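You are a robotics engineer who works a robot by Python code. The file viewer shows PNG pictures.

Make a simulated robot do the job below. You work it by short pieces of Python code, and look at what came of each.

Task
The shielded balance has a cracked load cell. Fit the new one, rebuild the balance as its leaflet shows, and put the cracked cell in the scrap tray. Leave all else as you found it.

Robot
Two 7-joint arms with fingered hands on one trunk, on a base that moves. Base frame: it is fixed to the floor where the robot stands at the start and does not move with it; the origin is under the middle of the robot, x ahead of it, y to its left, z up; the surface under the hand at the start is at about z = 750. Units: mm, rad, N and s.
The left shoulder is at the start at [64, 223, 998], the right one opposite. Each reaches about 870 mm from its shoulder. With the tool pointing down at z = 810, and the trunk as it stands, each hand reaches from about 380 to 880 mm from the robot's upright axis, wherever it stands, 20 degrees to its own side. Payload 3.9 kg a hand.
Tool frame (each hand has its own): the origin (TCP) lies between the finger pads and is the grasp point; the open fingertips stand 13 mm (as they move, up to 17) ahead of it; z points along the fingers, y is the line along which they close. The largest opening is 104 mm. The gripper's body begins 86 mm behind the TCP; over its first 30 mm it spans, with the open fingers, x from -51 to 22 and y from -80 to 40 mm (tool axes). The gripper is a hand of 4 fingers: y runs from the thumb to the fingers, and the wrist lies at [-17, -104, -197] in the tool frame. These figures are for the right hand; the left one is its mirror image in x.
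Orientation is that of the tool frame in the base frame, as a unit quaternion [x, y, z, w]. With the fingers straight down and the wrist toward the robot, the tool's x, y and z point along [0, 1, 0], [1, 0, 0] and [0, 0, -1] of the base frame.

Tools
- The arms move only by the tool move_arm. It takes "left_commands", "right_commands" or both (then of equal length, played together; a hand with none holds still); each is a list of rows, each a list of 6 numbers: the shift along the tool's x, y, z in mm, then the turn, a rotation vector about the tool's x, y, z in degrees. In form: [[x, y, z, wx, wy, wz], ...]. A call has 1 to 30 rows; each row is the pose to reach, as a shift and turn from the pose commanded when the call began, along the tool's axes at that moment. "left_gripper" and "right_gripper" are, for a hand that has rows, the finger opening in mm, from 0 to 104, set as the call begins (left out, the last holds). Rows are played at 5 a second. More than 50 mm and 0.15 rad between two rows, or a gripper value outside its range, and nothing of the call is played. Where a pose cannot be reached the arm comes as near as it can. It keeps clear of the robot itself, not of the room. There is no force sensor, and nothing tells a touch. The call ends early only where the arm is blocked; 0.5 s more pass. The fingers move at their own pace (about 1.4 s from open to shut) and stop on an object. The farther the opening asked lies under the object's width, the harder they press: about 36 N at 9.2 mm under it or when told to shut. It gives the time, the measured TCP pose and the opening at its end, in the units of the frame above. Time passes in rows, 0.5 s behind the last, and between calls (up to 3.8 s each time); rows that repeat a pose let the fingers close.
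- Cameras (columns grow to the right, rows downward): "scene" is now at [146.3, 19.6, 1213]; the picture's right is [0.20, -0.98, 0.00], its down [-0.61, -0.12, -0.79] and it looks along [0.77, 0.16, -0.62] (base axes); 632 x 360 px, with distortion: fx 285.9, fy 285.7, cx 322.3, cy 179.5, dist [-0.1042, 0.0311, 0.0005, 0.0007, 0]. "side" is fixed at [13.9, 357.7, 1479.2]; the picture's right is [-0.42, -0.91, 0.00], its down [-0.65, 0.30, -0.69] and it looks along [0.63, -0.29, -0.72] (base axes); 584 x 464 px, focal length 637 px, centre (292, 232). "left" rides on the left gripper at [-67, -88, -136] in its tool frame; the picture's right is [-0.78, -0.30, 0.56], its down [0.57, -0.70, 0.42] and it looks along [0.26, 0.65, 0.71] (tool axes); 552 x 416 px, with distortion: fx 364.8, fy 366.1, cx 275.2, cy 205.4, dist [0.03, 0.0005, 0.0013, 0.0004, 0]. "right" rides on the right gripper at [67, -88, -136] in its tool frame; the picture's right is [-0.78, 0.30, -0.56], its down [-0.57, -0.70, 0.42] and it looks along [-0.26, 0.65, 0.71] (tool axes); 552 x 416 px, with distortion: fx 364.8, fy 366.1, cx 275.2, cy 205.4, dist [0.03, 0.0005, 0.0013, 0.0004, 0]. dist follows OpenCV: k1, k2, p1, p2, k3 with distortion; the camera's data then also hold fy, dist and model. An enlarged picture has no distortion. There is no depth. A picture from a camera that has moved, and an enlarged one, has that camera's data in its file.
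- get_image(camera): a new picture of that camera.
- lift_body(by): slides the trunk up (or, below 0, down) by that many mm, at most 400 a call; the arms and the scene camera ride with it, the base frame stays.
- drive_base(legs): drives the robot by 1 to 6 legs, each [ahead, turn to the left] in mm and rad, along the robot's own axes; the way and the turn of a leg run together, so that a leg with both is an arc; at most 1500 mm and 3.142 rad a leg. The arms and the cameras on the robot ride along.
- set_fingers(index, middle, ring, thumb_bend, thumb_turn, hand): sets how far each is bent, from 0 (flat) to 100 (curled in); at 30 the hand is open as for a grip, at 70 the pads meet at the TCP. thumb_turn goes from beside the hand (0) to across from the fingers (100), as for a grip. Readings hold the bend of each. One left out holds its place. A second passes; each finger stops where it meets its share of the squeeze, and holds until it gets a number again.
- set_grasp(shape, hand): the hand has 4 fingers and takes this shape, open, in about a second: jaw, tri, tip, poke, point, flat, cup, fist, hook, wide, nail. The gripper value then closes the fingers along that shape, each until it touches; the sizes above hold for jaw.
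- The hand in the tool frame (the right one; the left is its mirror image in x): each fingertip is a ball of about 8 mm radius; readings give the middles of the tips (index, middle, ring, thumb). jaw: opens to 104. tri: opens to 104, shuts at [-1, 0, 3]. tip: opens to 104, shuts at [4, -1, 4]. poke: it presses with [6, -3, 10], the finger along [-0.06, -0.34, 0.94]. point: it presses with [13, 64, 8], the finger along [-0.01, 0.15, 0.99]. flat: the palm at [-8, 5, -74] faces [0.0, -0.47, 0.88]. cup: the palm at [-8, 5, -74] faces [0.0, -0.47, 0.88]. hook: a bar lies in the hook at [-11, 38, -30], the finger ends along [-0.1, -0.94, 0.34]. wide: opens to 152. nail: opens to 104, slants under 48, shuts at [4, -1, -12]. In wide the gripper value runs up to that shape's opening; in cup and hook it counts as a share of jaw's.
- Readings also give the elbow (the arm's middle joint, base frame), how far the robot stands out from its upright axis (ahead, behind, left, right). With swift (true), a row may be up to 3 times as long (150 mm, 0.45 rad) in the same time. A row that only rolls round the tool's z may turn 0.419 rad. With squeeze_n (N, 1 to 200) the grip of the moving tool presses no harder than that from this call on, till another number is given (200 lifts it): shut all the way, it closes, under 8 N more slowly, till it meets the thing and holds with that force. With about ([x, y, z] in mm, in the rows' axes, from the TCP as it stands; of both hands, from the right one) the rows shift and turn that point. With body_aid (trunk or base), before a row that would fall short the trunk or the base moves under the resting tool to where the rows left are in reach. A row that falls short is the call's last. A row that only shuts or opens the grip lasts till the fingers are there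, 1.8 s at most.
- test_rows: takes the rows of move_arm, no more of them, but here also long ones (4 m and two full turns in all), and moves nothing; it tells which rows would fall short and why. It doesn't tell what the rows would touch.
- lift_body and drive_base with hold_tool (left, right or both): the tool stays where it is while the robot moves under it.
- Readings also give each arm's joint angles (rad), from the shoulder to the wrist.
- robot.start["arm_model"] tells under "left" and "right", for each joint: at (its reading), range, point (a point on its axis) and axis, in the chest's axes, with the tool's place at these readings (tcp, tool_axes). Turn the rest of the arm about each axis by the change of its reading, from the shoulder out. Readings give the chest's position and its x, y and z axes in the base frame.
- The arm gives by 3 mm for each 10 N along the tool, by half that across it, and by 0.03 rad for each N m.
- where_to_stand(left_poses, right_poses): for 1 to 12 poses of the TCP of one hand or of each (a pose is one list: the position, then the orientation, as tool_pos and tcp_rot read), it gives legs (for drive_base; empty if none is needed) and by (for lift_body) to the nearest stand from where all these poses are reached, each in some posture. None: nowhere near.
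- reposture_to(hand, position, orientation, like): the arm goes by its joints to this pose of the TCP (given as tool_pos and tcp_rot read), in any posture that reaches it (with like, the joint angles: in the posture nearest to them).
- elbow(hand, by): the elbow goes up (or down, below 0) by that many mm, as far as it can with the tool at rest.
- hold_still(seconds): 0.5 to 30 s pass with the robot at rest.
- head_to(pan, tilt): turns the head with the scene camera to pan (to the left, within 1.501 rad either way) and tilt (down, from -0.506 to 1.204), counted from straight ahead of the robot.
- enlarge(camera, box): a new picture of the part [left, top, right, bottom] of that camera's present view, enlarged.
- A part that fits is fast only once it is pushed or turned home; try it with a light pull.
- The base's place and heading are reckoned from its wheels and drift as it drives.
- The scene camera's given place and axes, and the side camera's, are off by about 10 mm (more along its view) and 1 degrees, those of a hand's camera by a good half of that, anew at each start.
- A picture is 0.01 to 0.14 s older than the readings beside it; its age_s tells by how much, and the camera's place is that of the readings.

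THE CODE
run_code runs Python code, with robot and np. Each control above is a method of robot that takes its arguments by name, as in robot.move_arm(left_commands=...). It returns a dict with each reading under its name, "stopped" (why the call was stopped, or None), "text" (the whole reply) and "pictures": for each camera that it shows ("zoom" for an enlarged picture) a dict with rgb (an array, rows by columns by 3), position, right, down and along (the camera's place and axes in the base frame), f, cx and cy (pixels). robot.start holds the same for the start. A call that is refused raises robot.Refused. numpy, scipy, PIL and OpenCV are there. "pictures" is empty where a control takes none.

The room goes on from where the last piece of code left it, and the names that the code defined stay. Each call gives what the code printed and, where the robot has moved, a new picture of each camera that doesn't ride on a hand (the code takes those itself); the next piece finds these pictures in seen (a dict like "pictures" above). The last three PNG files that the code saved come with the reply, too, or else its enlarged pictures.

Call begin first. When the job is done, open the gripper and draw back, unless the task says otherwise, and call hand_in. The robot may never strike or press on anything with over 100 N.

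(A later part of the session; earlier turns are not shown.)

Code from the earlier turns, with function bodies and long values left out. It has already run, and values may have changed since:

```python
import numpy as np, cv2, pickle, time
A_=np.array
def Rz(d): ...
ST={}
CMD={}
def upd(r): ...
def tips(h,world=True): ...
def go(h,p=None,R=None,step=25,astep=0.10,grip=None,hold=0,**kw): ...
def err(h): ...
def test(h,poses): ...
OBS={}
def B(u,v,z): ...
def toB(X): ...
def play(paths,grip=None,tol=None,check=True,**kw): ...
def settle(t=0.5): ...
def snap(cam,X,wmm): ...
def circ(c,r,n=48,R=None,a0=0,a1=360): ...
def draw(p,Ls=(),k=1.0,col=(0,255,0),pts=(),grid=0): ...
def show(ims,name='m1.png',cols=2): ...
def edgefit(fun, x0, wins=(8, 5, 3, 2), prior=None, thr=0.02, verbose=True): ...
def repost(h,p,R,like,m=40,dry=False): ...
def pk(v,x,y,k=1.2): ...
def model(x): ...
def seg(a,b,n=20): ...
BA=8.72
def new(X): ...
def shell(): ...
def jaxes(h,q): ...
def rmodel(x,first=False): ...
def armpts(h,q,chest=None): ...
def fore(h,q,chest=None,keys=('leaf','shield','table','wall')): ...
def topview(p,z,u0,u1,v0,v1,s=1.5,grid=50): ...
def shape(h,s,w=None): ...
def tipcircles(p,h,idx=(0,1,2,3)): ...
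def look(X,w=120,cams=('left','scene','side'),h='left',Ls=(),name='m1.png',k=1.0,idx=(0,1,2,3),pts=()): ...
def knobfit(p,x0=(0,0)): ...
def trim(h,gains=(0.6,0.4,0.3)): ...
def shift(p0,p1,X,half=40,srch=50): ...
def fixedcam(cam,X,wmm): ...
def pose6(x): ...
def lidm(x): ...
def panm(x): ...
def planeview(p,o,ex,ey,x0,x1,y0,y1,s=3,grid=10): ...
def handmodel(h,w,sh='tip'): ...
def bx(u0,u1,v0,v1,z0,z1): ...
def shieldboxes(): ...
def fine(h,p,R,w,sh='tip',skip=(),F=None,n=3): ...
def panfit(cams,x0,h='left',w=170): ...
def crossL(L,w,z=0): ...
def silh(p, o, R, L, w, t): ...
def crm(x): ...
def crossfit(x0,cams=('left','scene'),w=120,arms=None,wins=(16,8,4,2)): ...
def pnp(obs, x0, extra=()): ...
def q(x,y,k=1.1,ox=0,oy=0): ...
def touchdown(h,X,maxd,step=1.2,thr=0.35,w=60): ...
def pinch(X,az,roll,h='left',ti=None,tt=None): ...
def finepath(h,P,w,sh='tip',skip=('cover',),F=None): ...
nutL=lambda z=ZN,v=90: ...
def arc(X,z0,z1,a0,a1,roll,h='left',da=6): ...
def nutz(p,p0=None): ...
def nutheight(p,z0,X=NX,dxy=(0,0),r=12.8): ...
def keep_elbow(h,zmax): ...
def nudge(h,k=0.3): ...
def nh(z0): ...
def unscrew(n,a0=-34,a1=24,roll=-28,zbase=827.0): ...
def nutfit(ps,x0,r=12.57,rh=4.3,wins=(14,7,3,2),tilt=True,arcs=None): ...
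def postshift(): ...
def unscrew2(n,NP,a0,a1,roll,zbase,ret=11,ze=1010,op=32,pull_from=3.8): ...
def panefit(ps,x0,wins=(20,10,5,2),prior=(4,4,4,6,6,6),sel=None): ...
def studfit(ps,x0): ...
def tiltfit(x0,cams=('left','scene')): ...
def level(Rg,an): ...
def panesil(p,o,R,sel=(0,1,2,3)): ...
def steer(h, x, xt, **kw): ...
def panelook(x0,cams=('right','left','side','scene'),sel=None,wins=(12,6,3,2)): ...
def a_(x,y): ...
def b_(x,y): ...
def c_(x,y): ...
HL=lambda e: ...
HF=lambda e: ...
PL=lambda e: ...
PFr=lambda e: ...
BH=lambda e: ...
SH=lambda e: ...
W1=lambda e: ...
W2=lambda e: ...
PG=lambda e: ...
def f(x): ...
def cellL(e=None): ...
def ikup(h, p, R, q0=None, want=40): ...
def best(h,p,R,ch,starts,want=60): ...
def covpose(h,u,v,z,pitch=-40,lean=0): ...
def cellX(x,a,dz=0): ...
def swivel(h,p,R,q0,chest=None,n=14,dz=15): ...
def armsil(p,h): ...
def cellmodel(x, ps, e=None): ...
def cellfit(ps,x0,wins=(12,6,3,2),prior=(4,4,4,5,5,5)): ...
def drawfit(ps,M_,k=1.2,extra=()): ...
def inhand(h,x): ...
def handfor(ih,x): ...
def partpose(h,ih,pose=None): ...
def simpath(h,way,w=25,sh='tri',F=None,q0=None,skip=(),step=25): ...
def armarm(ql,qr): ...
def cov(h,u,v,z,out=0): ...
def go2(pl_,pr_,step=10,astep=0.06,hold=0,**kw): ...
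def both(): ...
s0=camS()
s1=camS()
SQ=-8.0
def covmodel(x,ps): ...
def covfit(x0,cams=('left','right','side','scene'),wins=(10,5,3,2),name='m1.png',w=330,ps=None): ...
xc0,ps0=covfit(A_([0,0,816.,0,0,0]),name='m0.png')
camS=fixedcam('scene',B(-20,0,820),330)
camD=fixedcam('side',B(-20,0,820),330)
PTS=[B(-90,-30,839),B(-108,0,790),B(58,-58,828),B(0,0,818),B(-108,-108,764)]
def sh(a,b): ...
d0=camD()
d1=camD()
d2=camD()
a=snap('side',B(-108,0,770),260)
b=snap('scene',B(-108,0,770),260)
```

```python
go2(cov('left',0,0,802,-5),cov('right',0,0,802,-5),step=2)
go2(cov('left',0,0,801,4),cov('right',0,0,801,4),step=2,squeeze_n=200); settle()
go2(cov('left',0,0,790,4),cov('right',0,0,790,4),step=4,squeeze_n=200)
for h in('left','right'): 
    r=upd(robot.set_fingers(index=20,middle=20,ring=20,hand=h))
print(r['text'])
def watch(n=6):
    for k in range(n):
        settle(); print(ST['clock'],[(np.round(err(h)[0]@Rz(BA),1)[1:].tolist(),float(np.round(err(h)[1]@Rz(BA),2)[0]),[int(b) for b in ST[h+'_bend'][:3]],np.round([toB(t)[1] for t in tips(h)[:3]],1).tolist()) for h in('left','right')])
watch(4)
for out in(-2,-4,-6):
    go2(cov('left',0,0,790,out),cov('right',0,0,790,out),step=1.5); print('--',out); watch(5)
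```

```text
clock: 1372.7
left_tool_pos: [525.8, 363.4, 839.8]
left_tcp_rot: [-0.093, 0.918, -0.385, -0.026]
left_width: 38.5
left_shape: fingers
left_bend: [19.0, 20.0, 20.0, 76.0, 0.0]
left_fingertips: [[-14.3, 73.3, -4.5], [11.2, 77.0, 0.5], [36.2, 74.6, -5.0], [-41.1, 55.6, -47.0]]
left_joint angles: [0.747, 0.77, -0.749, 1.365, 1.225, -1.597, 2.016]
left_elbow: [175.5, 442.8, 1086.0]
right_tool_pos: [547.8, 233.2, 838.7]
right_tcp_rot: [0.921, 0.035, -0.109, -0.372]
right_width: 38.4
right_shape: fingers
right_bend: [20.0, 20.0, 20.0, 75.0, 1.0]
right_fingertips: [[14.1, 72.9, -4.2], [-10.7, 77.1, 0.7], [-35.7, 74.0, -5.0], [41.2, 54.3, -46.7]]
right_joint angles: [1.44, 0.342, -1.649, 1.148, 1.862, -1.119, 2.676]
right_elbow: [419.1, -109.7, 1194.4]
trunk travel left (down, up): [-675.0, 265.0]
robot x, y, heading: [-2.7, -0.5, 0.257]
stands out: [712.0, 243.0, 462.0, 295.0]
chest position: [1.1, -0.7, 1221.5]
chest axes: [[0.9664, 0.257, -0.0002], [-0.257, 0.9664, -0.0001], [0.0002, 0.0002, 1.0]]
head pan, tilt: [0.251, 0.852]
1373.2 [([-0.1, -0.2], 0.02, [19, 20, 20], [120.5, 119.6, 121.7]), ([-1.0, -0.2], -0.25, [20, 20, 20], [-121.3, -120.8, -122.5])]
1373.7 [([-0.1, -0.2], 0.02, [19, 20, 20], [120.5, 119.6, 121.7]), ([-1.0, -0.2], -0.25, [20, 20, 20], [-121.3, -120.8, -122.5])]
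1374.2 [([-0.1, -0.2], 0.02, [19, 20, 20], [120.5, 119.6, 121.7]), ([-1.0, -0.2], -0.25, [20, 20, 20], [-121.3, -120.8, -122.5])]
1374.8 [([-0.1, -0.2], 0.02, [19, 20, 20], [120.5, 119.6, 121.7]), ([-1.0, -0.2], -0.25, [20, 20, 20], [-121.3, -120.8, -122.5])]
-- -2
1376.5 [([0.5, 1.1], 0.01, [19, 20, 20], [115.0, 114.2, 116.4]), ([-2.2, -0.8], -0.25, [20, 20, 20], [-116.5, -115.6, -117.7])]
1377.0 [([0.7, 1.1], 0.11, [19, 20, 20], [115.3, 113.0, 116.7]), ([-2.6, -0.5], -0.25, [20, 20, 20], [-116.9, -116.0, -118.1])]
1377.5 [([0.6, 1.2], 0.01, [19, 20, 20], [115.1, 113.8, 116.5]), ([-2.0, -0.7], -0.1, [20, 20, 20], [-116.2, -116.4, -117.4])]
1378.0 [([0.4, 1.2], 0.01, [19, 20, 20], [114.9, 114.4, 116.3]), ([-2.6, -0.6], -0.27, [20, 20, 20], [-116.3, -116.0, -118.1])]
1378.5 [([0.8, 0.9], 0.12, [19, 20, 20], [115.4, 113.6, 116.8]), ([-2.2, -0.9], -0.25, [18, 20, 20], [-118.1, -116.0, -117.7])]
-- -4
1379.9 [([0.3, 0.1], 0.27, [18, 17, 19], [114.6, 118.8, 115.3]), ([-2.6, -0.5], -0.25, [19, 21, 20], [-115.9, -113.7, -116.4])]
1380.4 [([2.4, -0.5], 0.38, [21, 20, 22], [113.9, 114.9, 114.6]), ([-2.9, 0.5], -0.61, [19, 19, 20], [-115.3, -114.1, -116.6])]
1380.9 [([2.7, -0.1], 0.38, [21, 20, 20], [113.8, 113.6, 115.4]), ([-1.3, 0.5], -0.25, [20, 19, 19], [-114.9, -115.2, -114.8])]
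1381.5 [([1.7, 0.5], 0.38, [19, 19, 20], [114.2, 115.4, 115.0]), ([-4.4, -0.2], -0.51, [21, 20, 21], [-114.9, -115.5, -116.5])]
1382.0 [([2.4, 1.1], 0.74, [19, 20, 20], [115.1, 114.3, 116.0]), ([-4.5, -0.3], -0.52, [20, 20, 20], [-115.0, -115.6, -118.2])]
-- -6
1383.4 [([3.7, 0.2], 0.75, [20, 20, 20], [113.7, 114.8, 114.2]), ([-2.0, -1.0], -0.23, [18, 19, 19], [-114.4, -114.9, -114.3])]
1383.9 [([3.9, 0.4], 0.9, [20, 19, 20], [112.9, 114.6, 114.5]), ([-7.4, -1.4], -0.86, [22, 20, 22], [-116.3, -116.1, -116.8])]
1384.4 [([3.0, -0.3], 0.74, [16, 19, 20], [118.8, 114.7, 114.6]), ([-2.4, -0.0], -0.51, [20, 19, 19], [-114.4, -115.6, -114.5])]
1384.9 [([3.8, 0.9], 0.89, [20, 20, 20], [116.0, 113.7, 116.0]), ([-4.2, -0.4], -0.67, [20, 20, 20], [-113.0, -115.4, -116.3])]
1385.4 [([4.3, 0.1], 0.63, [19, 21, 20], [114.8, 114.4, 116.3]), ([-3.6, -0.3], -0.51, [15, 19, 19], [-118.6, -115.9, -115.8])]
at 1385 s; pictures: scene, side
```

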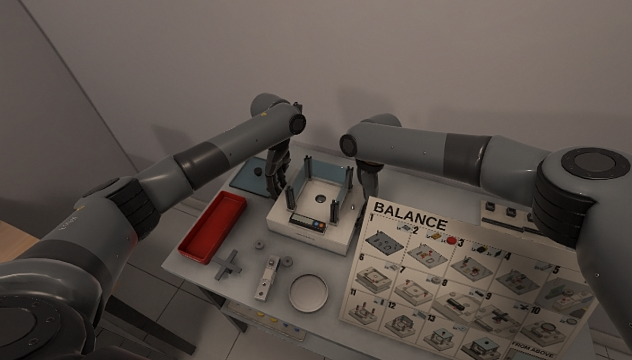

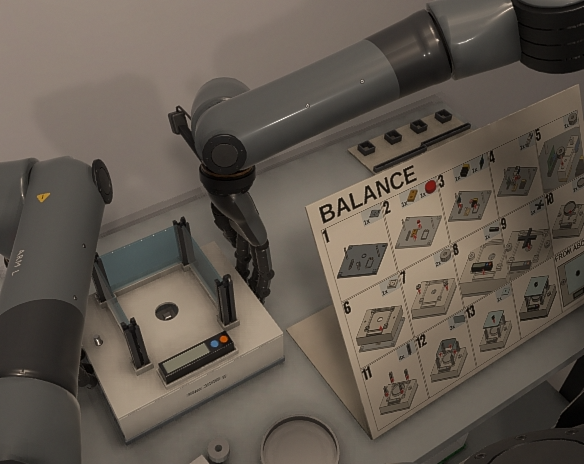

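```python
go2(cov('left',0,0,790,10),cov('right',0,0,790,10),step=3)
go2(cov('left',0,0,915,45),cov('right',0,0,900,20),step=15)
for s_ in('flat','cup'):
    upd(robot.set_grasp(shape=s_,hand='left')); settle(1.0); print(s_,ST['left_width'],ST['left_bend'],ST['left_fingertips'])
    for g in(104,85,65):
        try:
            go('left',grip=g,hold=5); settle(0.5); print(g,ST['left_width'],ST['left_shape'],ST['left_bend'],ST['left_fingertips'])
        except Exception as e: print(g,e)
upd(robot.set_grasp(shape='flat',hand='left')); settle(1.0); print(ST['left_width'],ST['left_bend'],ST['left_fingertips'])
xc1,ps1=covfit(A_([0,0,816.,0,0,0]),cams=('side','scene','right'))
```

```text
flat 0.0 [0.0, 1.0, 0.0, 32.0, 1.0] [[-17.3, 95.8, -24.9], [11.2, 103.6, -16.4], [38.5, 96.7, -24.2], [-43.2, 55.8, -46.3]]
104 0.0 flat [0.0, 1.0, 0.0, 70.0, 0.0] [[-17.3, 95.8, -24.9], [11.2, 103.6, -16.4], [38.5, 96.7, -24.2], [-41.6, 55.5, -46.8]]
85 0.0 flat [0.0, 1.0, 0.0, 70.0, 0.0] [[-17.3, 95.8, -24.9], [11.2, 103.6, -16.4], [38.5, 96.7, -24.2], [-41.6, 55.5, -46.8]]
65 0.0 flat [0.0, 1.0, 0.0, 70.0, 0.0] [[-17.3, 95.8, -24.9], [11.2, 103.6, -16.4], [38.5, 96.7, -24.2], [-41.6, 55.5, -46.8]]
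cup 60.0 [0.0, 0.0, 0.0, 77.0, 25.0] [[-16.9, 99.3, -28.4], [11.2, 107.6, -20.9], [38.5, 101.3, -28.5], [-54.5, 40.7, -34.0]]
104 60.0 cup [0.0, 0.0, 0.0, 77.0, 25.0] [[-16.9, 99.3, -28.4], [11.2, 107.6, -20.9], [38.5, 101.3, -28.5], [-54.5, 40.7, -34.0]]
85 51.5 cup [1.0, 2.0, 1.0, 78.0, 24.0] [[-16.4, 93.9, -21.3], [10.6, 101.0, -13.3], [37.7, 95.0, -21.3], [-53.8, 40.1, -34.6]]
65 42.2 cup [7.0, 6.0, 7.0, 77.0, 25.0] [[-15.2, 89.0, -16.9], [10.7, 95.2, -8.1], [38.3, 89.7, -16.2], [-53.8, 40.1, -34.6]]
96.0 [1.0, 0.0, 0.0, 33.0, 1.0] [[-16.3, 94.8, -23.8], [11.0, 104.1, -16.6], [38.9, 96.8, -24.1], [-41.7, 55.9, -45.5]]
fit n 634 of 915 med px 0.34
cover [ -0.06   0.04 815.8    0.06  -0.22  -0.03]
at 1418 s; pictures: scene, side, m1.png
```

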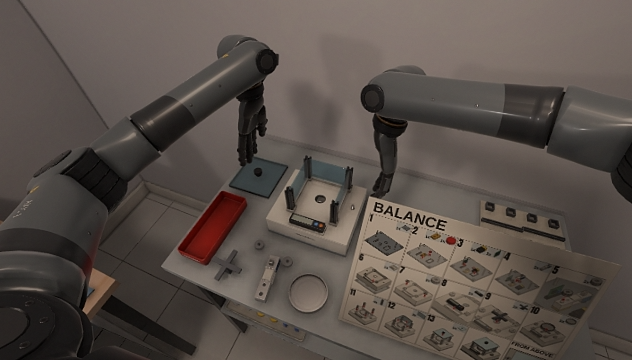

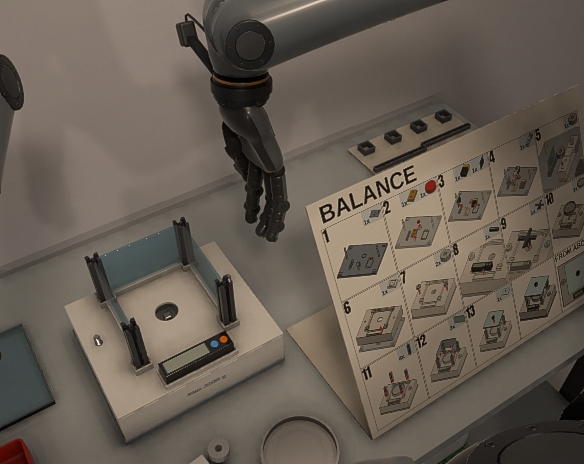

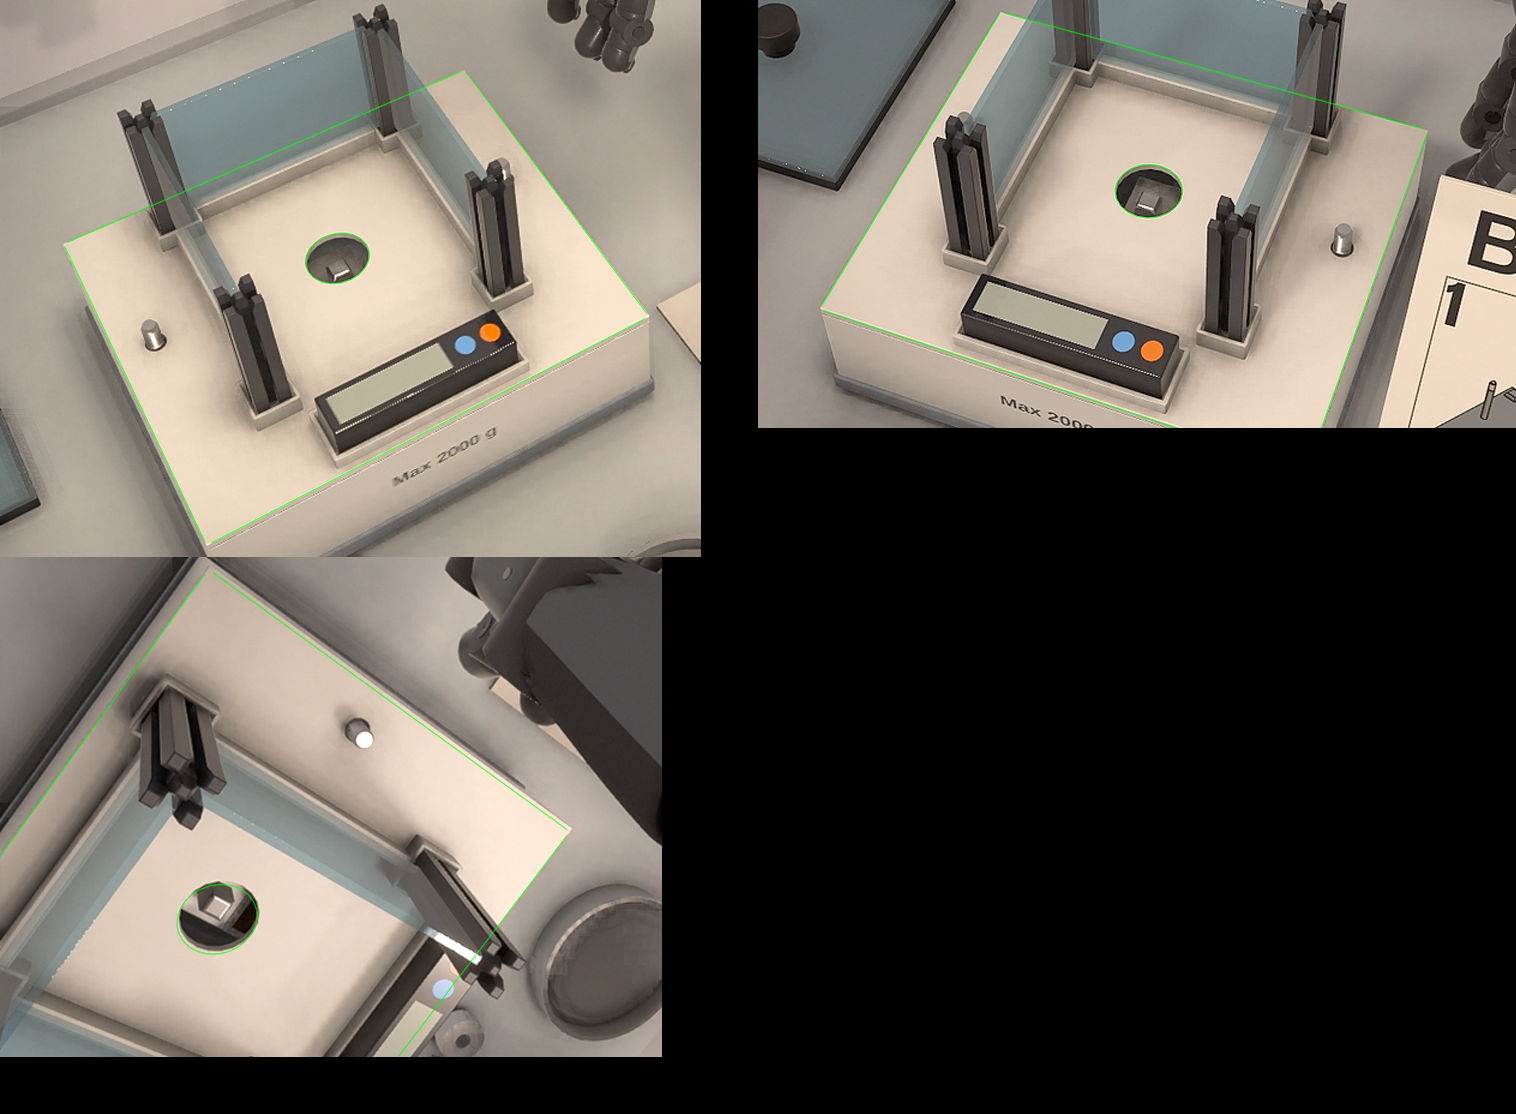

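```python
upd(robot.set_grasp(shape='cup',hand='left')); upd(robot.set_grasp(shape='cup',hand='right'))
for g in(40,25,12):
    play({h:[CMD[h]]*6 for h in('left','right')},grip={'left':g,'right':g}); settle(0.5)
    for h in('left','right'): print(g,h,ST[h+'_width'],ST[h+'_bend'],ST[h+'_fingertips'],np.round([toB(t) for t in tips(h)],1).tolist())
show([draw(snap('side',B(0,0,950),500),[],1.3),draw(snap('scene',B(0,0,950),600),[],1.3)])
```

```text
40 left 29.0 [16.0, 12.0, 12.0, 77.0, 25.0] [[-15.0, 79.3, -9.5], [10.9, 88.8, -4.8], [37.1, 80.8, -7.5], [-53.9, 39.7, -35.9]] [[14.7, 169.0, 915.0], [-12.2, 172.4, 908.1], [-37.3, 168.6, 918.7], [58.8, 159.7, 956.8]]
40 right 22.6 [16.0, 12.0, 14.0, 77.0, 25.0] [[14.7, 79.7, -11.7], [-10.8, 89.0, -4.1], [-36.7, 80.7, -9.3], [53.7, 39.9, -34.5]] [[14.4, -147.5, 899.6], [-12.8, -148.7, 892.3], [-36.6, -146.5, 906.3], [60.5, -135.3, 936.4]]
25 left 14.8 [23.0, 18.0, 21.0, 78.0, 25.0] [[-14.9, 71.9, -5.2], [11.4, 79.2, 2.4], [36.0, 72.3, -3.6], [-53.9, 39.7, -35.9]] [[14.9, 160.8, 917.2], [-12.5, 160.5, 909.9], [-35.8, 159.9, 921.8], [58.8, 159.7, 956.8]]
25 right 14.8 [23.0, 17.0, 21.0, 77.0, 25.0] [[14.7, 72.3, -5.5], [-11.2, 80.1, 2.4], [-36.2, 72.0, -3.5], [53.6, 40.0, -34.0]] [[14.5, -137.9, 900.4], [-12.9, -137.8, 894.0], [-35.8, -136.3, 908.2], [60.3, -135.0, 936.0]]
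12 left 6.9 [30.0, 23.0, 27.0, 36.0, 24.0] [[-12.7, 64.1, -2.2], [11.4, 70.1, 4.7], [34.5, 63.7, -0.2], [-53.9, 39.7, -35.9]] [[13.1, 153.1, 920.9], [-11.9, 152.5, 914.6], [-33.9, 151.4, 925.3], [58.8, 159.7, 956.8]]
12 right 6.4 [30.0, 23.0, 27.0, 77.0, 25.0] [[13.0, 62.9, -1.5], [-11.5, 70.0, 4.8], [-34.5, 63.3, 0.2], [53.6, 40.0, -34.0]] [[13.5, -128.4, 904.5], [-12.3, -129.0, 899.4], [-33.5, -127.5, 911.3], [60.3, -135.0, 936.0]]
at 1428 s; pictures: scene, side, m1.png
```

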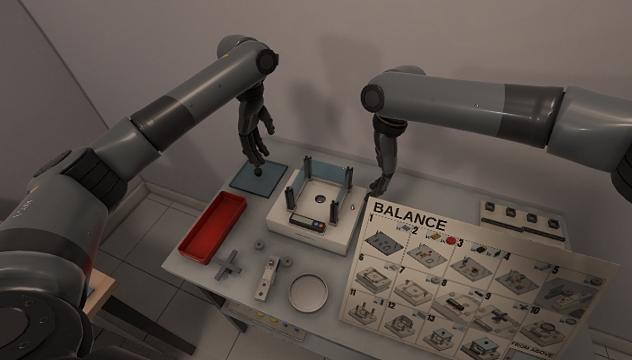

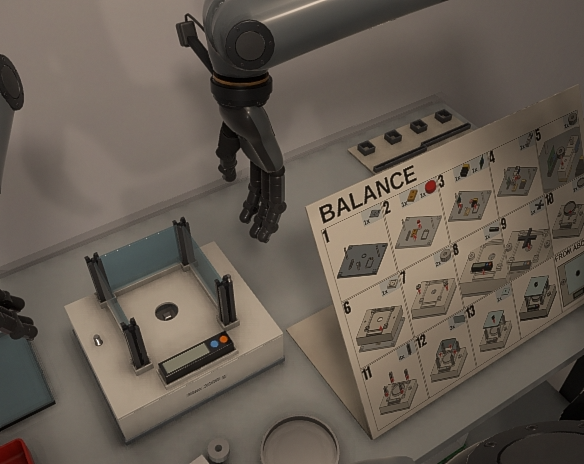

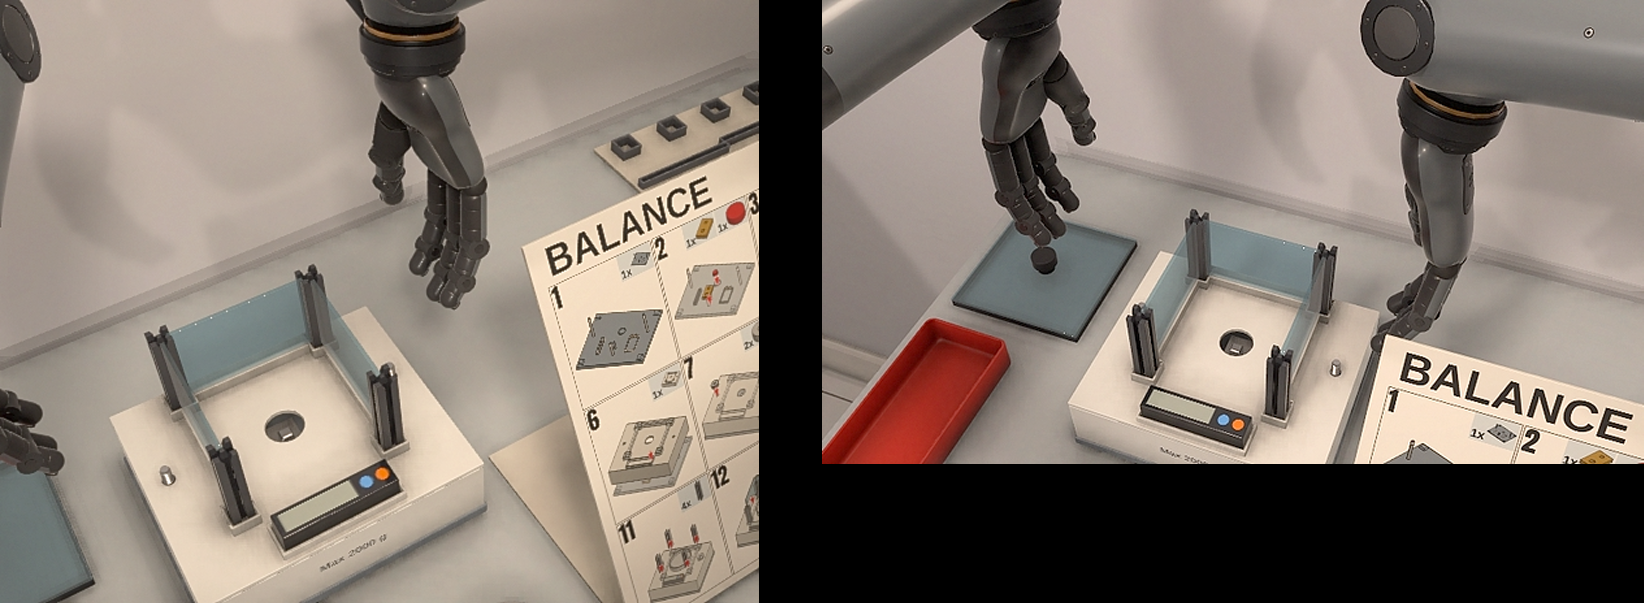

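```python
play({h:[CMD[h]]*6 for h in('left','right')},grip={'left':19,'right':19}); settle(0.5)
go2(cov('left',0,0,850,18),cov('right',0,0,850,16),step=15); go2(cov('left',0,0,794,12),cov('right',0,0,796,12),step=8); settle(); both()
print(np.round(toB(tips('left')[3]),1),np.round(toB(tips('right')[3]),1))
for out in(4,1,-1,-3):
    go2(cov('left',0,0,794,out),cov('right',0,0,796,out),step=1.5); print('--',out); watch(4)
```

```text
left err [-1.  -1.1  1. ] [ 0.01 -0.25  0.05] bend [27.0, 20.0, 24.0] tips [[13.2, 122.9, 798.6], [-11.4, 123.1, 791.8], [-35.3, 122.4, 802.9]] (205, 'leaf') [0.744, 0.775, -0.747, 1.351, 1.227, -1.593, 1.997] 1095.8
right err [-1.6 -2.  -0. ] [-0.15  0.01 -0.08] bend [26.0, 20.0, 24.0] tips [[13.7, -126.2, 798.0], [-11.9, -126.2, 792.5], [-35.6, -125.2, 805.4]] (55, 'leaf') [1.426, 0.374, -1.635, 1.183, 1.84, -1.124, 2.681] 1199.3
gap 117
[ 59.3 126.  835.9] [  60.2 -128.   831.5]
-- 4
1435.7 [([0.2, -1.0], 0.01, [27, 20, 24], [116.2, 116.4, 115.7]), ([-0.8, 0.6], -0.15, [26, 20, 24], [-117.0, -117.1, -116.0])]
1436.2 [([0.2, -1.1], 0.01, [27, 20, 24], [116.2, 116.4, 115.7]), ([-0.9, 0.6], -0.15, [26, 20, 24], [-117.1, -117.2, -116.1])]
1436.7 [([0.2, -1.1], 0.01, [27, 20, 24], [116.2, 116.4, 115.7]), ([-1.0, 0.6], -0.15, [26, 20, 24], [-117.1, -117.2, -116.1])]
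1437.2 [([0.2, -1.1], 0.01, [27, 20, 24], [116.2, 116.4, 115.7]), ([-0.9, 0.6], -0.15, [26, 20, 24], [-117.0, -117.1, -116.0])]
-- 1
1438.6 [([1.6, -0.8], 0.27, [25, 20, 23], [115.1, 115.8, 115.9]), ([-3.2, 0.6], -0.25, [26, 20, 24], [-116.5, -116.5, -117.2])]
1439.1 [([1.7, -1.0], 0.27, [26, 20, 24], [114.7, 115.0, 116.0]), ([-3.2, 0.5], -0.25, [26, 20, 24], [-116.5, -116.5, -116.7])]
1439.6 [([1.7, -0.9], 0.27, [26, 20, 24], [114.7, 115.0, 115.3]), ([-3.3, 0.6], -0.25, [26, 20, 24], [-116.6, -116.6, -115.2])]
1440.1 [([2.0, -0.9], 0.27, [27, 20, 24], [114.6, 115.3, 114.9]), ([-3.4, 0.5], -0.25, [26, 20, 24], [-116.7, -116.7, -115.7])]
-- -1
1441.5 [([2.7, -1.0], 0.36, [26, 20, 24], [115.0, 115.5, 114.5]), ([-3.6, -0.2], -0.49, [25, 20, 24], [-115.6, -116.7, -115.3])]
1442.0 [([2.9, -0.7], 0.36, [26, 20, 24], [114.7, 114.9, 114.5]), ([-3.9, -0.1], -0.49, [26, 20, 23], [-115.9, -117.0, -115.6])]
1442.5 [([3.0, -0.3], 0.5, [26, 20, 24], [114.6, 115.1, 113.4]), ([-3.9, -0.1], -0.48, [26, 20, 24], [-115.9, -117.0, -115.1])]
1443.0 [([3.0, -0.3], 0.5, [26, 20, 24], [114.6, 115.1, 113.4]), ([-3.9, -0.3], -0.48, [26, 20, 24], [-115.8, -117.0, -115.3])]
-- -3
1444.5 [([4.5, -0.6], 0.62, [26, 20, 24], [114.3, 114.7, 112.9]), ([-4.5, 0.2], -0.76, [26, 20, 24], [-114.7, -115.8, -114.6])]
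1445.0 [([4.5, -0.4], 0.63, [26, 20, 24], [113.9, 114.8, 113.5]), ([-4.6, 0.2], -0.76, [26, 20, 23], [-114.8, -114.3, -114.7])]
1445.5 [([3.4, -1.2], 0.62, [26, 20, 24], [113.4, 113.6, 112.4]), ([-4.8, 0.1], -0.73, [26, 20, 24], [-114.9, -114.6, -113.6])]
1446.0 [([3.6, -0.9], 0.63, [26, 20, 23], [113.5, 113.9, 113.5]), ([-4.8, 0.1], -0.73, [26, 20, 24], [-114.9, -114.6, -113.6])]
at 1446 s; pictures: scene, side
```

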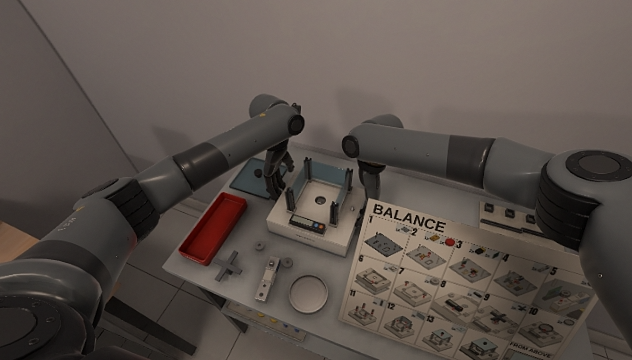

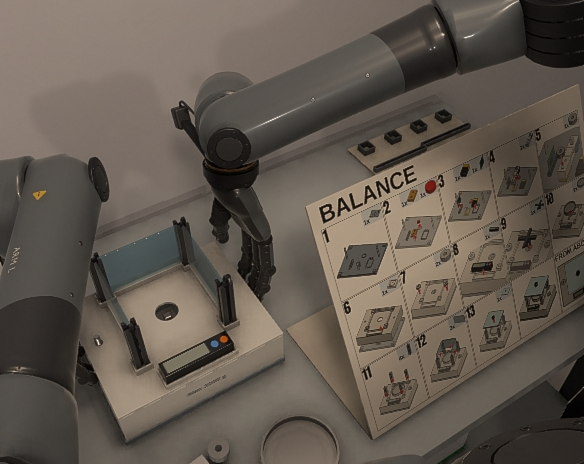

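```python
SQ=-5.5
def covgo(u,v,dz,sq=None,**kw):
    sq=SQ if sq is None else sq
    return go2(cov('left',u,v,794+dz,sq),cov('right',u,v,796+dz,sq),**kw)
covgo(0,0,0,step=1.2); watch(4)
camD=fixedcam('side',B(-20,0,820),330); d0=camD()
for dz in(3,6,9):
    covgo(0,0,dz,step=1.5); watch(2); d1=camD(); print('up',dz,sh(d0,d1))
settle(3); d2=camD(); print('creep',sh(d1,d2)); both()
xc1,ps1=covfit(A_([0,0,822.,0,0,0]))
```

```text
1447.6 [([4.9, -0.4], 0.98, [25, 20, 23], [113.5, 113.6, 113.1]), ([-6.4, -0.6], -1.01, [26, 20, 24], [-114.4, -114.1, -113.1])]
1448.1 [([5.3, -0.8], 0.98, [26, 20, 24], [113.2, 113.1, 111.7]), ([-6.7, -0.6], -1.12, [26, 20, 24], [-114.2, -113.8, -113.4])]
1448.6 [([5.2, -0.6], 0.97, [26, 20, 24], [113.1, 113.2, 111.9]), ([-7.0, -1.8], -1.12, [26, 21, 24], [-114.2, -115.2, -113.7])]
1449.1 [([4.9, -0.3], 0.97, [26, 20, 24], [112.8, 112.8, 111.4]), ([-6.8, -1.7], -1.12, [26, 20, 24], [-114.0, -115.0, -113.5])]
1450.3 [([5.4, -0.4], 0.98, [26, 20, 24], [113.3, 113.3, 112.0]), ([-7.1, -1.3], -1.08, [26, 20, 24], [-114.8, -115.8, -114.8])]
1450.9 [([5.5, -0.3], 0.98, [26, 20, 24], [113.4, 113.4, 112.1]), ([-7.2, -1.2], -1.1, [26, 20, 23], [-114.9, -114.9, -114.5])]
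up 3 [[0.29, -1.51], [-0.23, -1.22], [-0.56, -0.98], [0.2, -0.67], [-0.1, -0.56]]
1452.5 [([5.7, -0.9], 0.99, [26, 20, 24], [113.7, 113.6, 112.9]), ([-7.0, 0.1], -1.1, [26, 20, 24], [-114.7, -114.8, -112.8])]
1453.2 [([5.6, -0.9], 0.99, [26, 20, 24], [113.6, 113.5, 112.8]), ([-7.1, 0.1], -1.19, [26, 20, 24], [-114.9, -114.9, -113.0])]
up 6 [[-1.05, -4.23], [-1.02, -3.78], [-0.97, -4.12], [-1.03, -3.97], [-0.12, -5.69]]
1454.6 [([5.3, -0.6], 0.99, [26, 20, 24], [113.2, 113.2, 112.4]), ([-7.3, -2.2], -1.12, [26, 20, 24], [-115.0, -115.5, -115.0])]
1455.1 [([5.2, -0.6], 0.99, [26, 20, 24], [113.1, 113.1, 112.3]), ([-7.4, -2.2], -1.01, [26, 20, 23], [-115.0, -115.3, -114.8])]
up 9 [[0.21, -4.41], [-0.1, -4.33], [-0.58, -4.84], [-0.7, -4.67], [0.03, -5.59]]
creep [[-0.62, -2.55], [0.04, -1.53], [-0.28, 0.6], [-0.15, -0.18], [-0.24, -0.86]]
left err [-0.6  5.2 -0.5] [ 0.99  0.01 -0.39] bend [26.0, 20.0, 24.0] tips [[14.8, 113.1, 806.4], [-10.2, 113.1, 800.2], [-34.9, 112.3, 811.5]] (194, 'leaf') [0.75, 0.768, -0.749, 1.389, 1.213, -1.618, 2.039] 1097.0
right err [-0.8 -7.8 -2.2] [-1.08  0.01  0.47] bend [26.0, 20.0, 24.0] tips [[15.0, -115.5, 805.6], [-11.1, -116.1, 800.4], [-34.3, -115.6, 814.1]] (60, 'leaf') [1.438, 0.328, -1.62, 1.131, 1.836, -1.162, 2.681] 1199.6
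gap 87
fit n 772 of 1220 med px 0.39
cover [  0.73  -0.74 822.51   0.36   1.58   0.17]
at 1458 s; pictures: scene, side, m1.png
```

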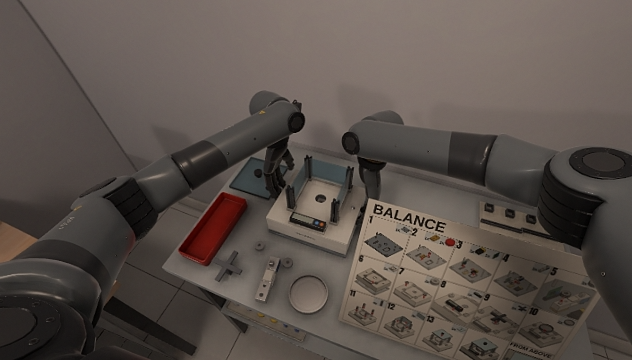

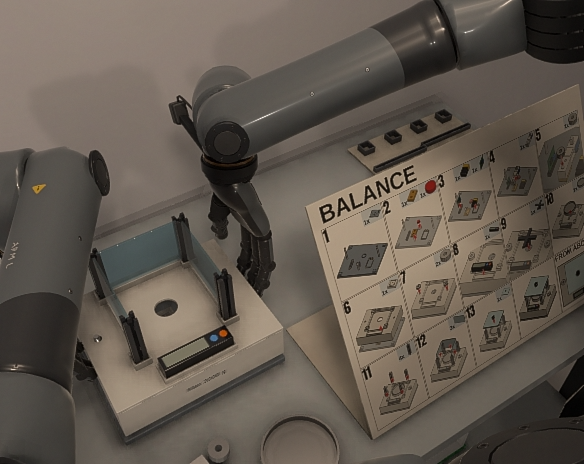

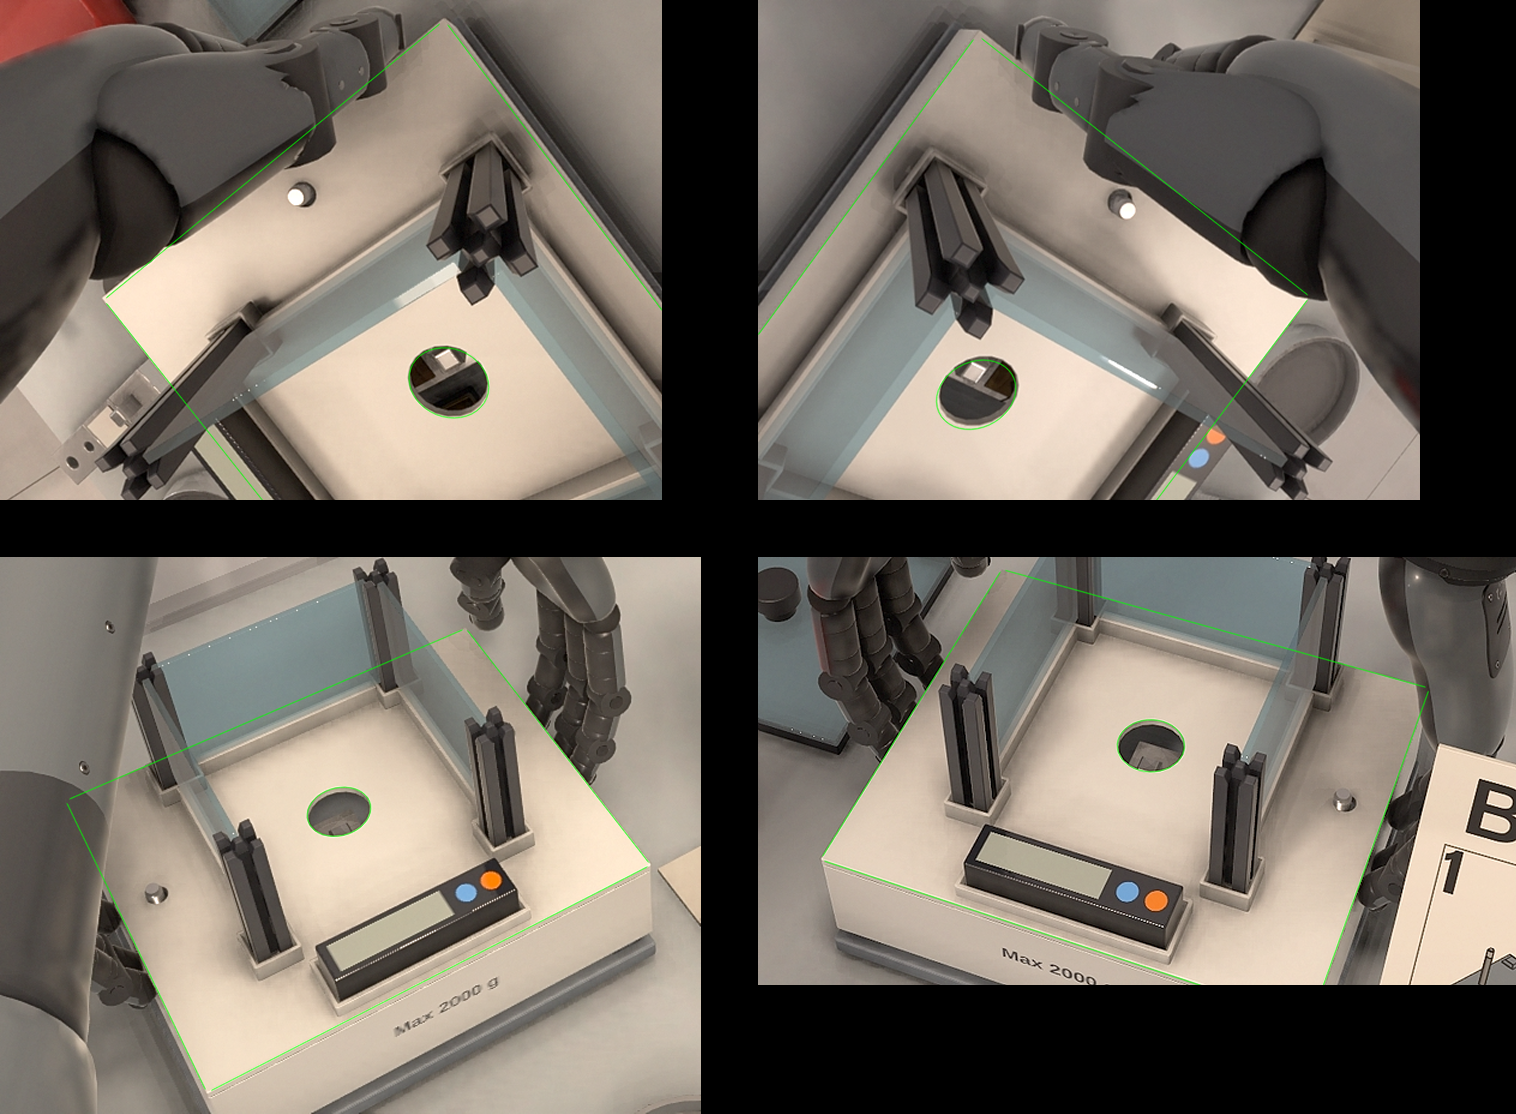

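```python
covgo(0,0,14,step=1.5); x=xc1+[0,0,5,0,0,0]
for k in range(5):
    settle(1.5); ps=[snap(c,B(-15,0,828),330) for c in('side','scene')]
    x=edgefit(lambda x:covmodel(x,ps),x,wins=(10,5,3,2),prior=[4,4,4,3,3,3],thr=0.015,verbose=False)
    print(ST['clock'],np.round(x,2),[(ST[h+'_bend'][:3],np.round(err(h)[0]@Rz(BA),1).tolist()) for h in('left','right')])
show(drawfit(ps,covmodel(x,ps),1.2))
```

```text
1461.0 [  0.7   -0.8  827.98   0.18   1.47  -0.01] [([26.0, 20.0, 24.0], [-1.6, 6.7, -1.5]), ([26.0, 20.0, 24.0], [-0.2, -8.0, -1.1])]
1462.6 [  0.66  -0.8  827.14   0.09   2.01   0.17] [([26.0, 20.0, 23.0], [-1.7, 6.7, -1.6]), ([26.0, 20.0, 23.0], [-0.1, -7.9, -1.1])]
1464.1 [  0.72  -0.62 827.56   0.03   2.23   0.16] [([26.0, 20.0, 24.0], [-1.8, 6.8, -1.6]), ([26.0, 20.0, 24.0], [-0.2, -8.0, -1.2])]
1465.6 [  0.72  -0.49 827.52  -0.03   2.08   0.15] [([26.0, 20.0, 24.0], [-1.6, 6.7, -1.5]), ([26.0, 20.0, 24.0], [-0.2, -8.1, -1.1])]
1467.6 [  0.74  -0.72 827.48   0.08   2.62   0.14] [([27.0, 20.0, 24.0], [-1.8, 6.8, -1.6]), ([26.0, 20.0, 24.0], [-0.2, -8.0, -1.2])]
at 1468 s; pictures: scene, side, m1.png
```

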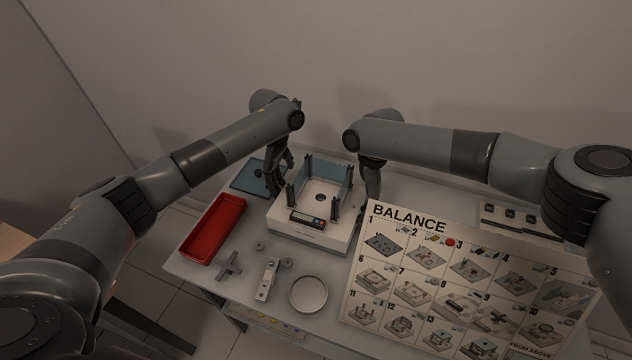

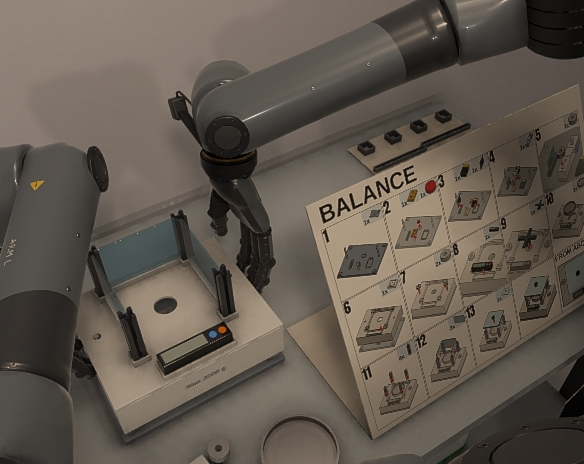

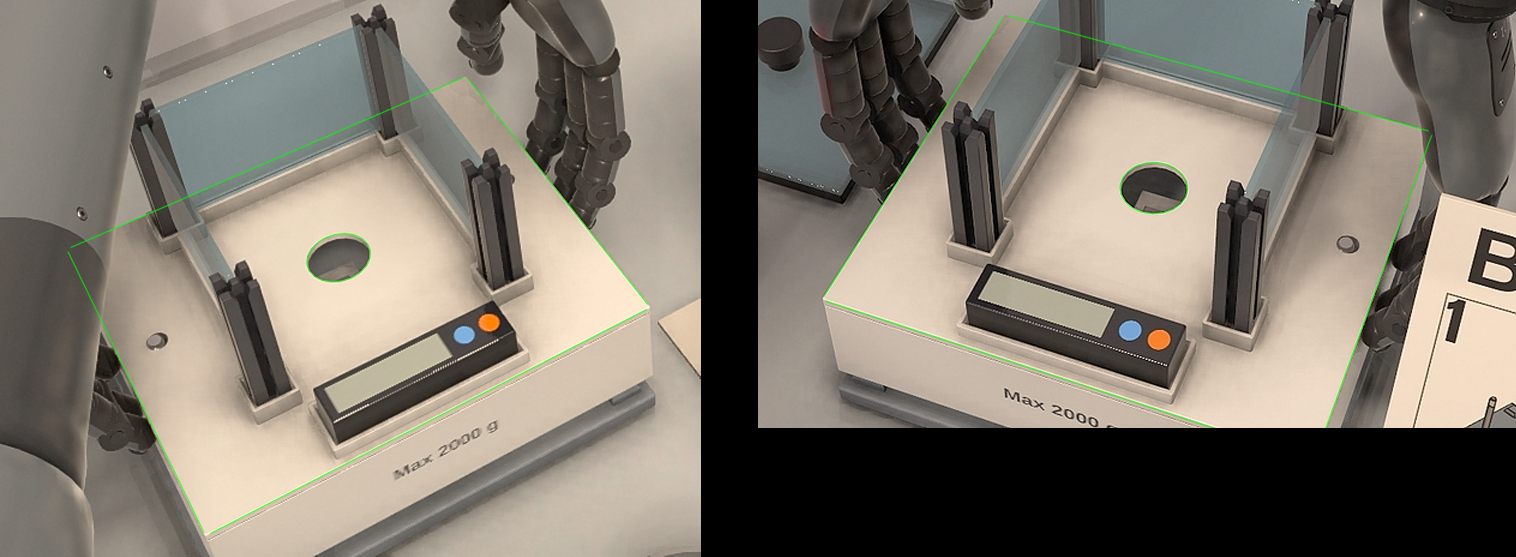

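```python
def steer2(x,xt,**kw):
    o,R=pose6(x); ot,Rt=pose6(xt); D=Rt@R.T
    P=[(ot+D@(CMD[h][0]-o),D@CMD[h][1]) for h in('left','right')]
    return go2(*P,**kw)
def covlook(x0,cams=('left','right','side','scene'),name='m1.png'):
    x,ps=covfit(A_(x0,float),cams=cams,wins=(14,7,3,2),name=name); return x
xt=A_([0,0,845.,0,-0.5,0]); steer2(x,xt,step=5,astep=0.015); x=xt.copy()
xt=A_([0,0,906.,0,-0.5,0]); steer2(x,xt,step=12); settle(); both()
x=covlook(xt)
```

```text
left err [-1.5  5.   0.5] [ 1.15  0.14 -0.24] bend [26.0, 20.0, 24.0] tips [[14.1, 113.8, 891.6], [-10.7, 114.4, 882.4], [-35.5, 112.1, 893.8]] (226, 'leaf') [0.759, 0.862, -0.646, 1.574, 1.264, -1.724, 2.112] 1121.4
right err [ 1.7 -7.1 -1.9] [-1.01 -0.09  0.24] bend [26.0, 20.0, 24.0] tips [[17.3, -114.1, 890.4], [-8.3, -114.1, 884.0], [-31.9, -112.8, 895.3]] (101, 'leaf') [1.552, 0.466, -1.573, 1.351, 1.827, -1.204, 2.803] 1254.2
gap 95
fit n 807 of 1220 med px 0.5
cover [  0.81   0.55 904.59   0.52  -0.24   0.31]
at 1471 s; pictures: scene, side, m1.png
```

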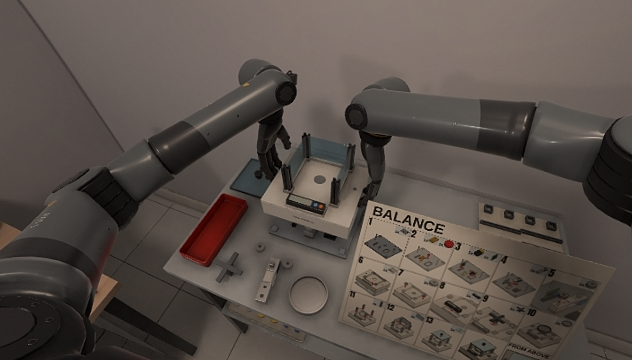

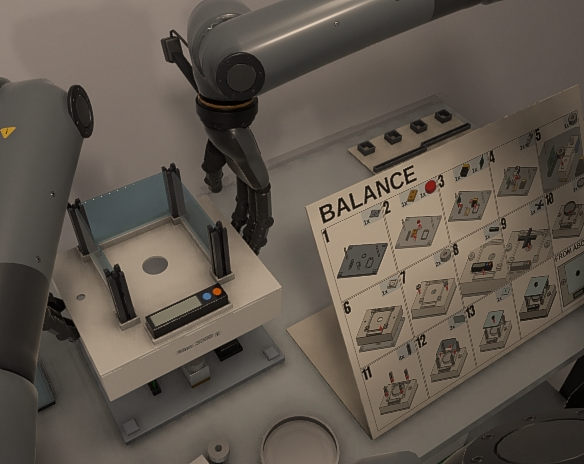

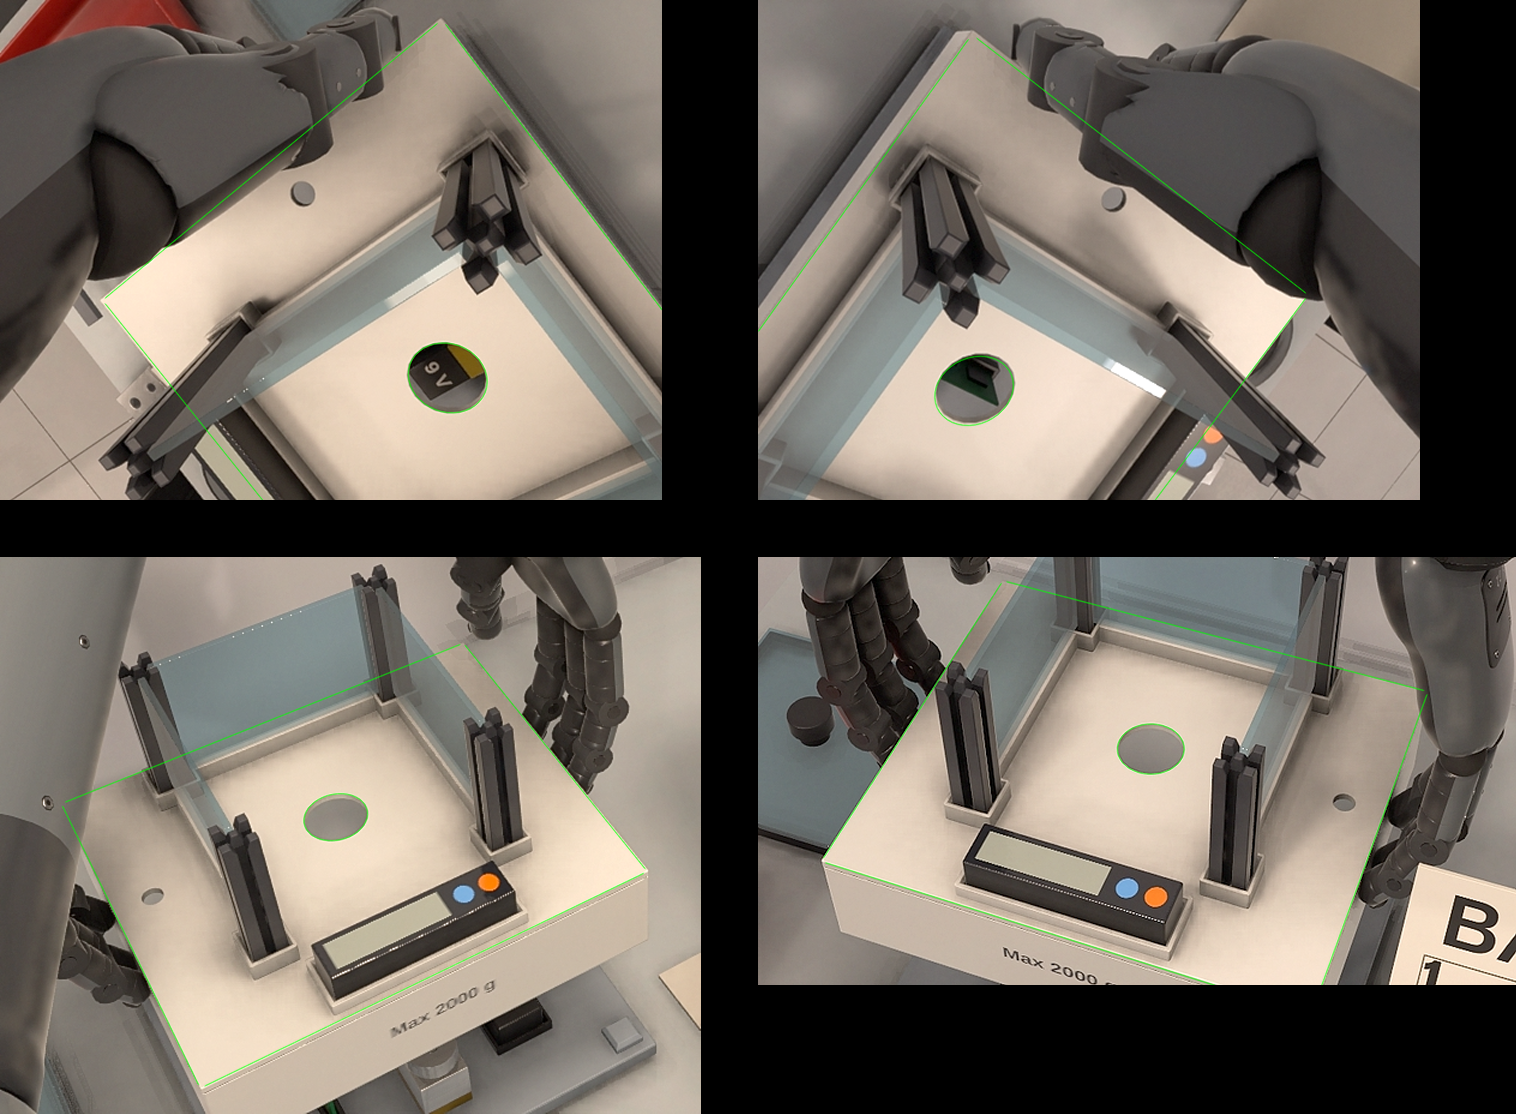

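```python
def poses2(x,xt):
    o,R=pose6(x); ot,Rt=pose6(xt); D=Rt@R.T
    return {h:(ot+D@(CMD[h][0]-o),D@CMD[h][1]) for h in('left','right')}
xa=A_([45,-70,906.,0,-0.3,0]); xb=A_([62,-255,900.,0,-0.3,0]); xp=A_([62,-255,805.,0,0,0])
for h in('left','right'):
    w_=[poses2(x,t)[h] for t in(xa,xb,xp)]; simpath(h,w_,F={'leaf':OBS['leaf']}); print(test(h,w_)[:60])
steer2(x,xa,step=14); steer2(xa,xb,step=16); both()
x=covlook(xb)
```

```text
[ 49. -13. 938.] e 0.0 lim 0.29 fore (156, 'wall') hand (185.8, 'leaf') [ 0.91  0.66 -0.73  1.38  1.23 -1.7   2.16] [-286.  164. 1121.]
[  66. -198.  932.] e 0.0 lim 0.31 fore (95, 'leaf') hand (128.4, 'leaf') [ 1.1   0.28 -0.87  1.14  1.15 -1.63  2.36] [-238.   49. 1128.]
[  67. -198.  837.] e 0.0 lim 0.42 fore (33, 'leaf') hand (117.6, 'leaf') [ 1.05  0.17 -0.95  0.9   1.12 -1.44  2.25] [-247.   21. 1106.]
left hand would fall short: row 2, 3 (row 2: the arm would m
[  51. -126.  940.] e 0.0 lim 0.23 fore (107, 'leaf') hand (84.0, 'leaf') [ 1.52  0.58 -1.56  1.32  1.85 -1.23  2.66] [-164. -443. 1254.]
[  68. -311.  934.] e 0.0 lim 0.36 fore (126, 'wall') hand (118.5, 'leaf') [ 1.43  1.   -1.59  1.5   1.87 -1.22  2.4 ] [-199. -560. 1266.]
[  68. -311.  839.] e 0.0 lim 0.62 fore (76, 'leaf') hand (128.2, 'leaf') [ 1.3   0.85 -1.64  1.34  1.81 -1.1   2.34] [-189. -537. 1216.]
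every row is in reach
right fingertips at the last pose, as 
left err [ 0.3  5.8 -0.5] [ 1.19  0.19 -0.28] bend [26.0, 20.0, 23.0] tips [[77.8, -141.2, 885.1], [52.7, -140.1, 876.8], [27.4, -140.5, 886.6]] (94, 'leaf') [1.112, 0.274, -0.862, 1.122, 1.143, -1.651, 2.349] 1127.5
right err [ 2.7 -6.6 -0.7] [-0.86 -0.02  0.31] bend [26.0, 20.0, 24.0] tips [[78.8, -369.1, 887.8], [52.6, -369.5, 879.5], [28.8, -368.0, 892.1]] (143, 'leaf') [1.421, 0.997, -1.574, 1.489, 1.855, -1.246, 2.388] 1263.2
gap 85
fit n 681 of 1220 med px 0.53
cover [  63.75 -254.95  899.59   -0.59    0.86   -0.17]
at 1476 s; pictures: scene, side, m1.png
```

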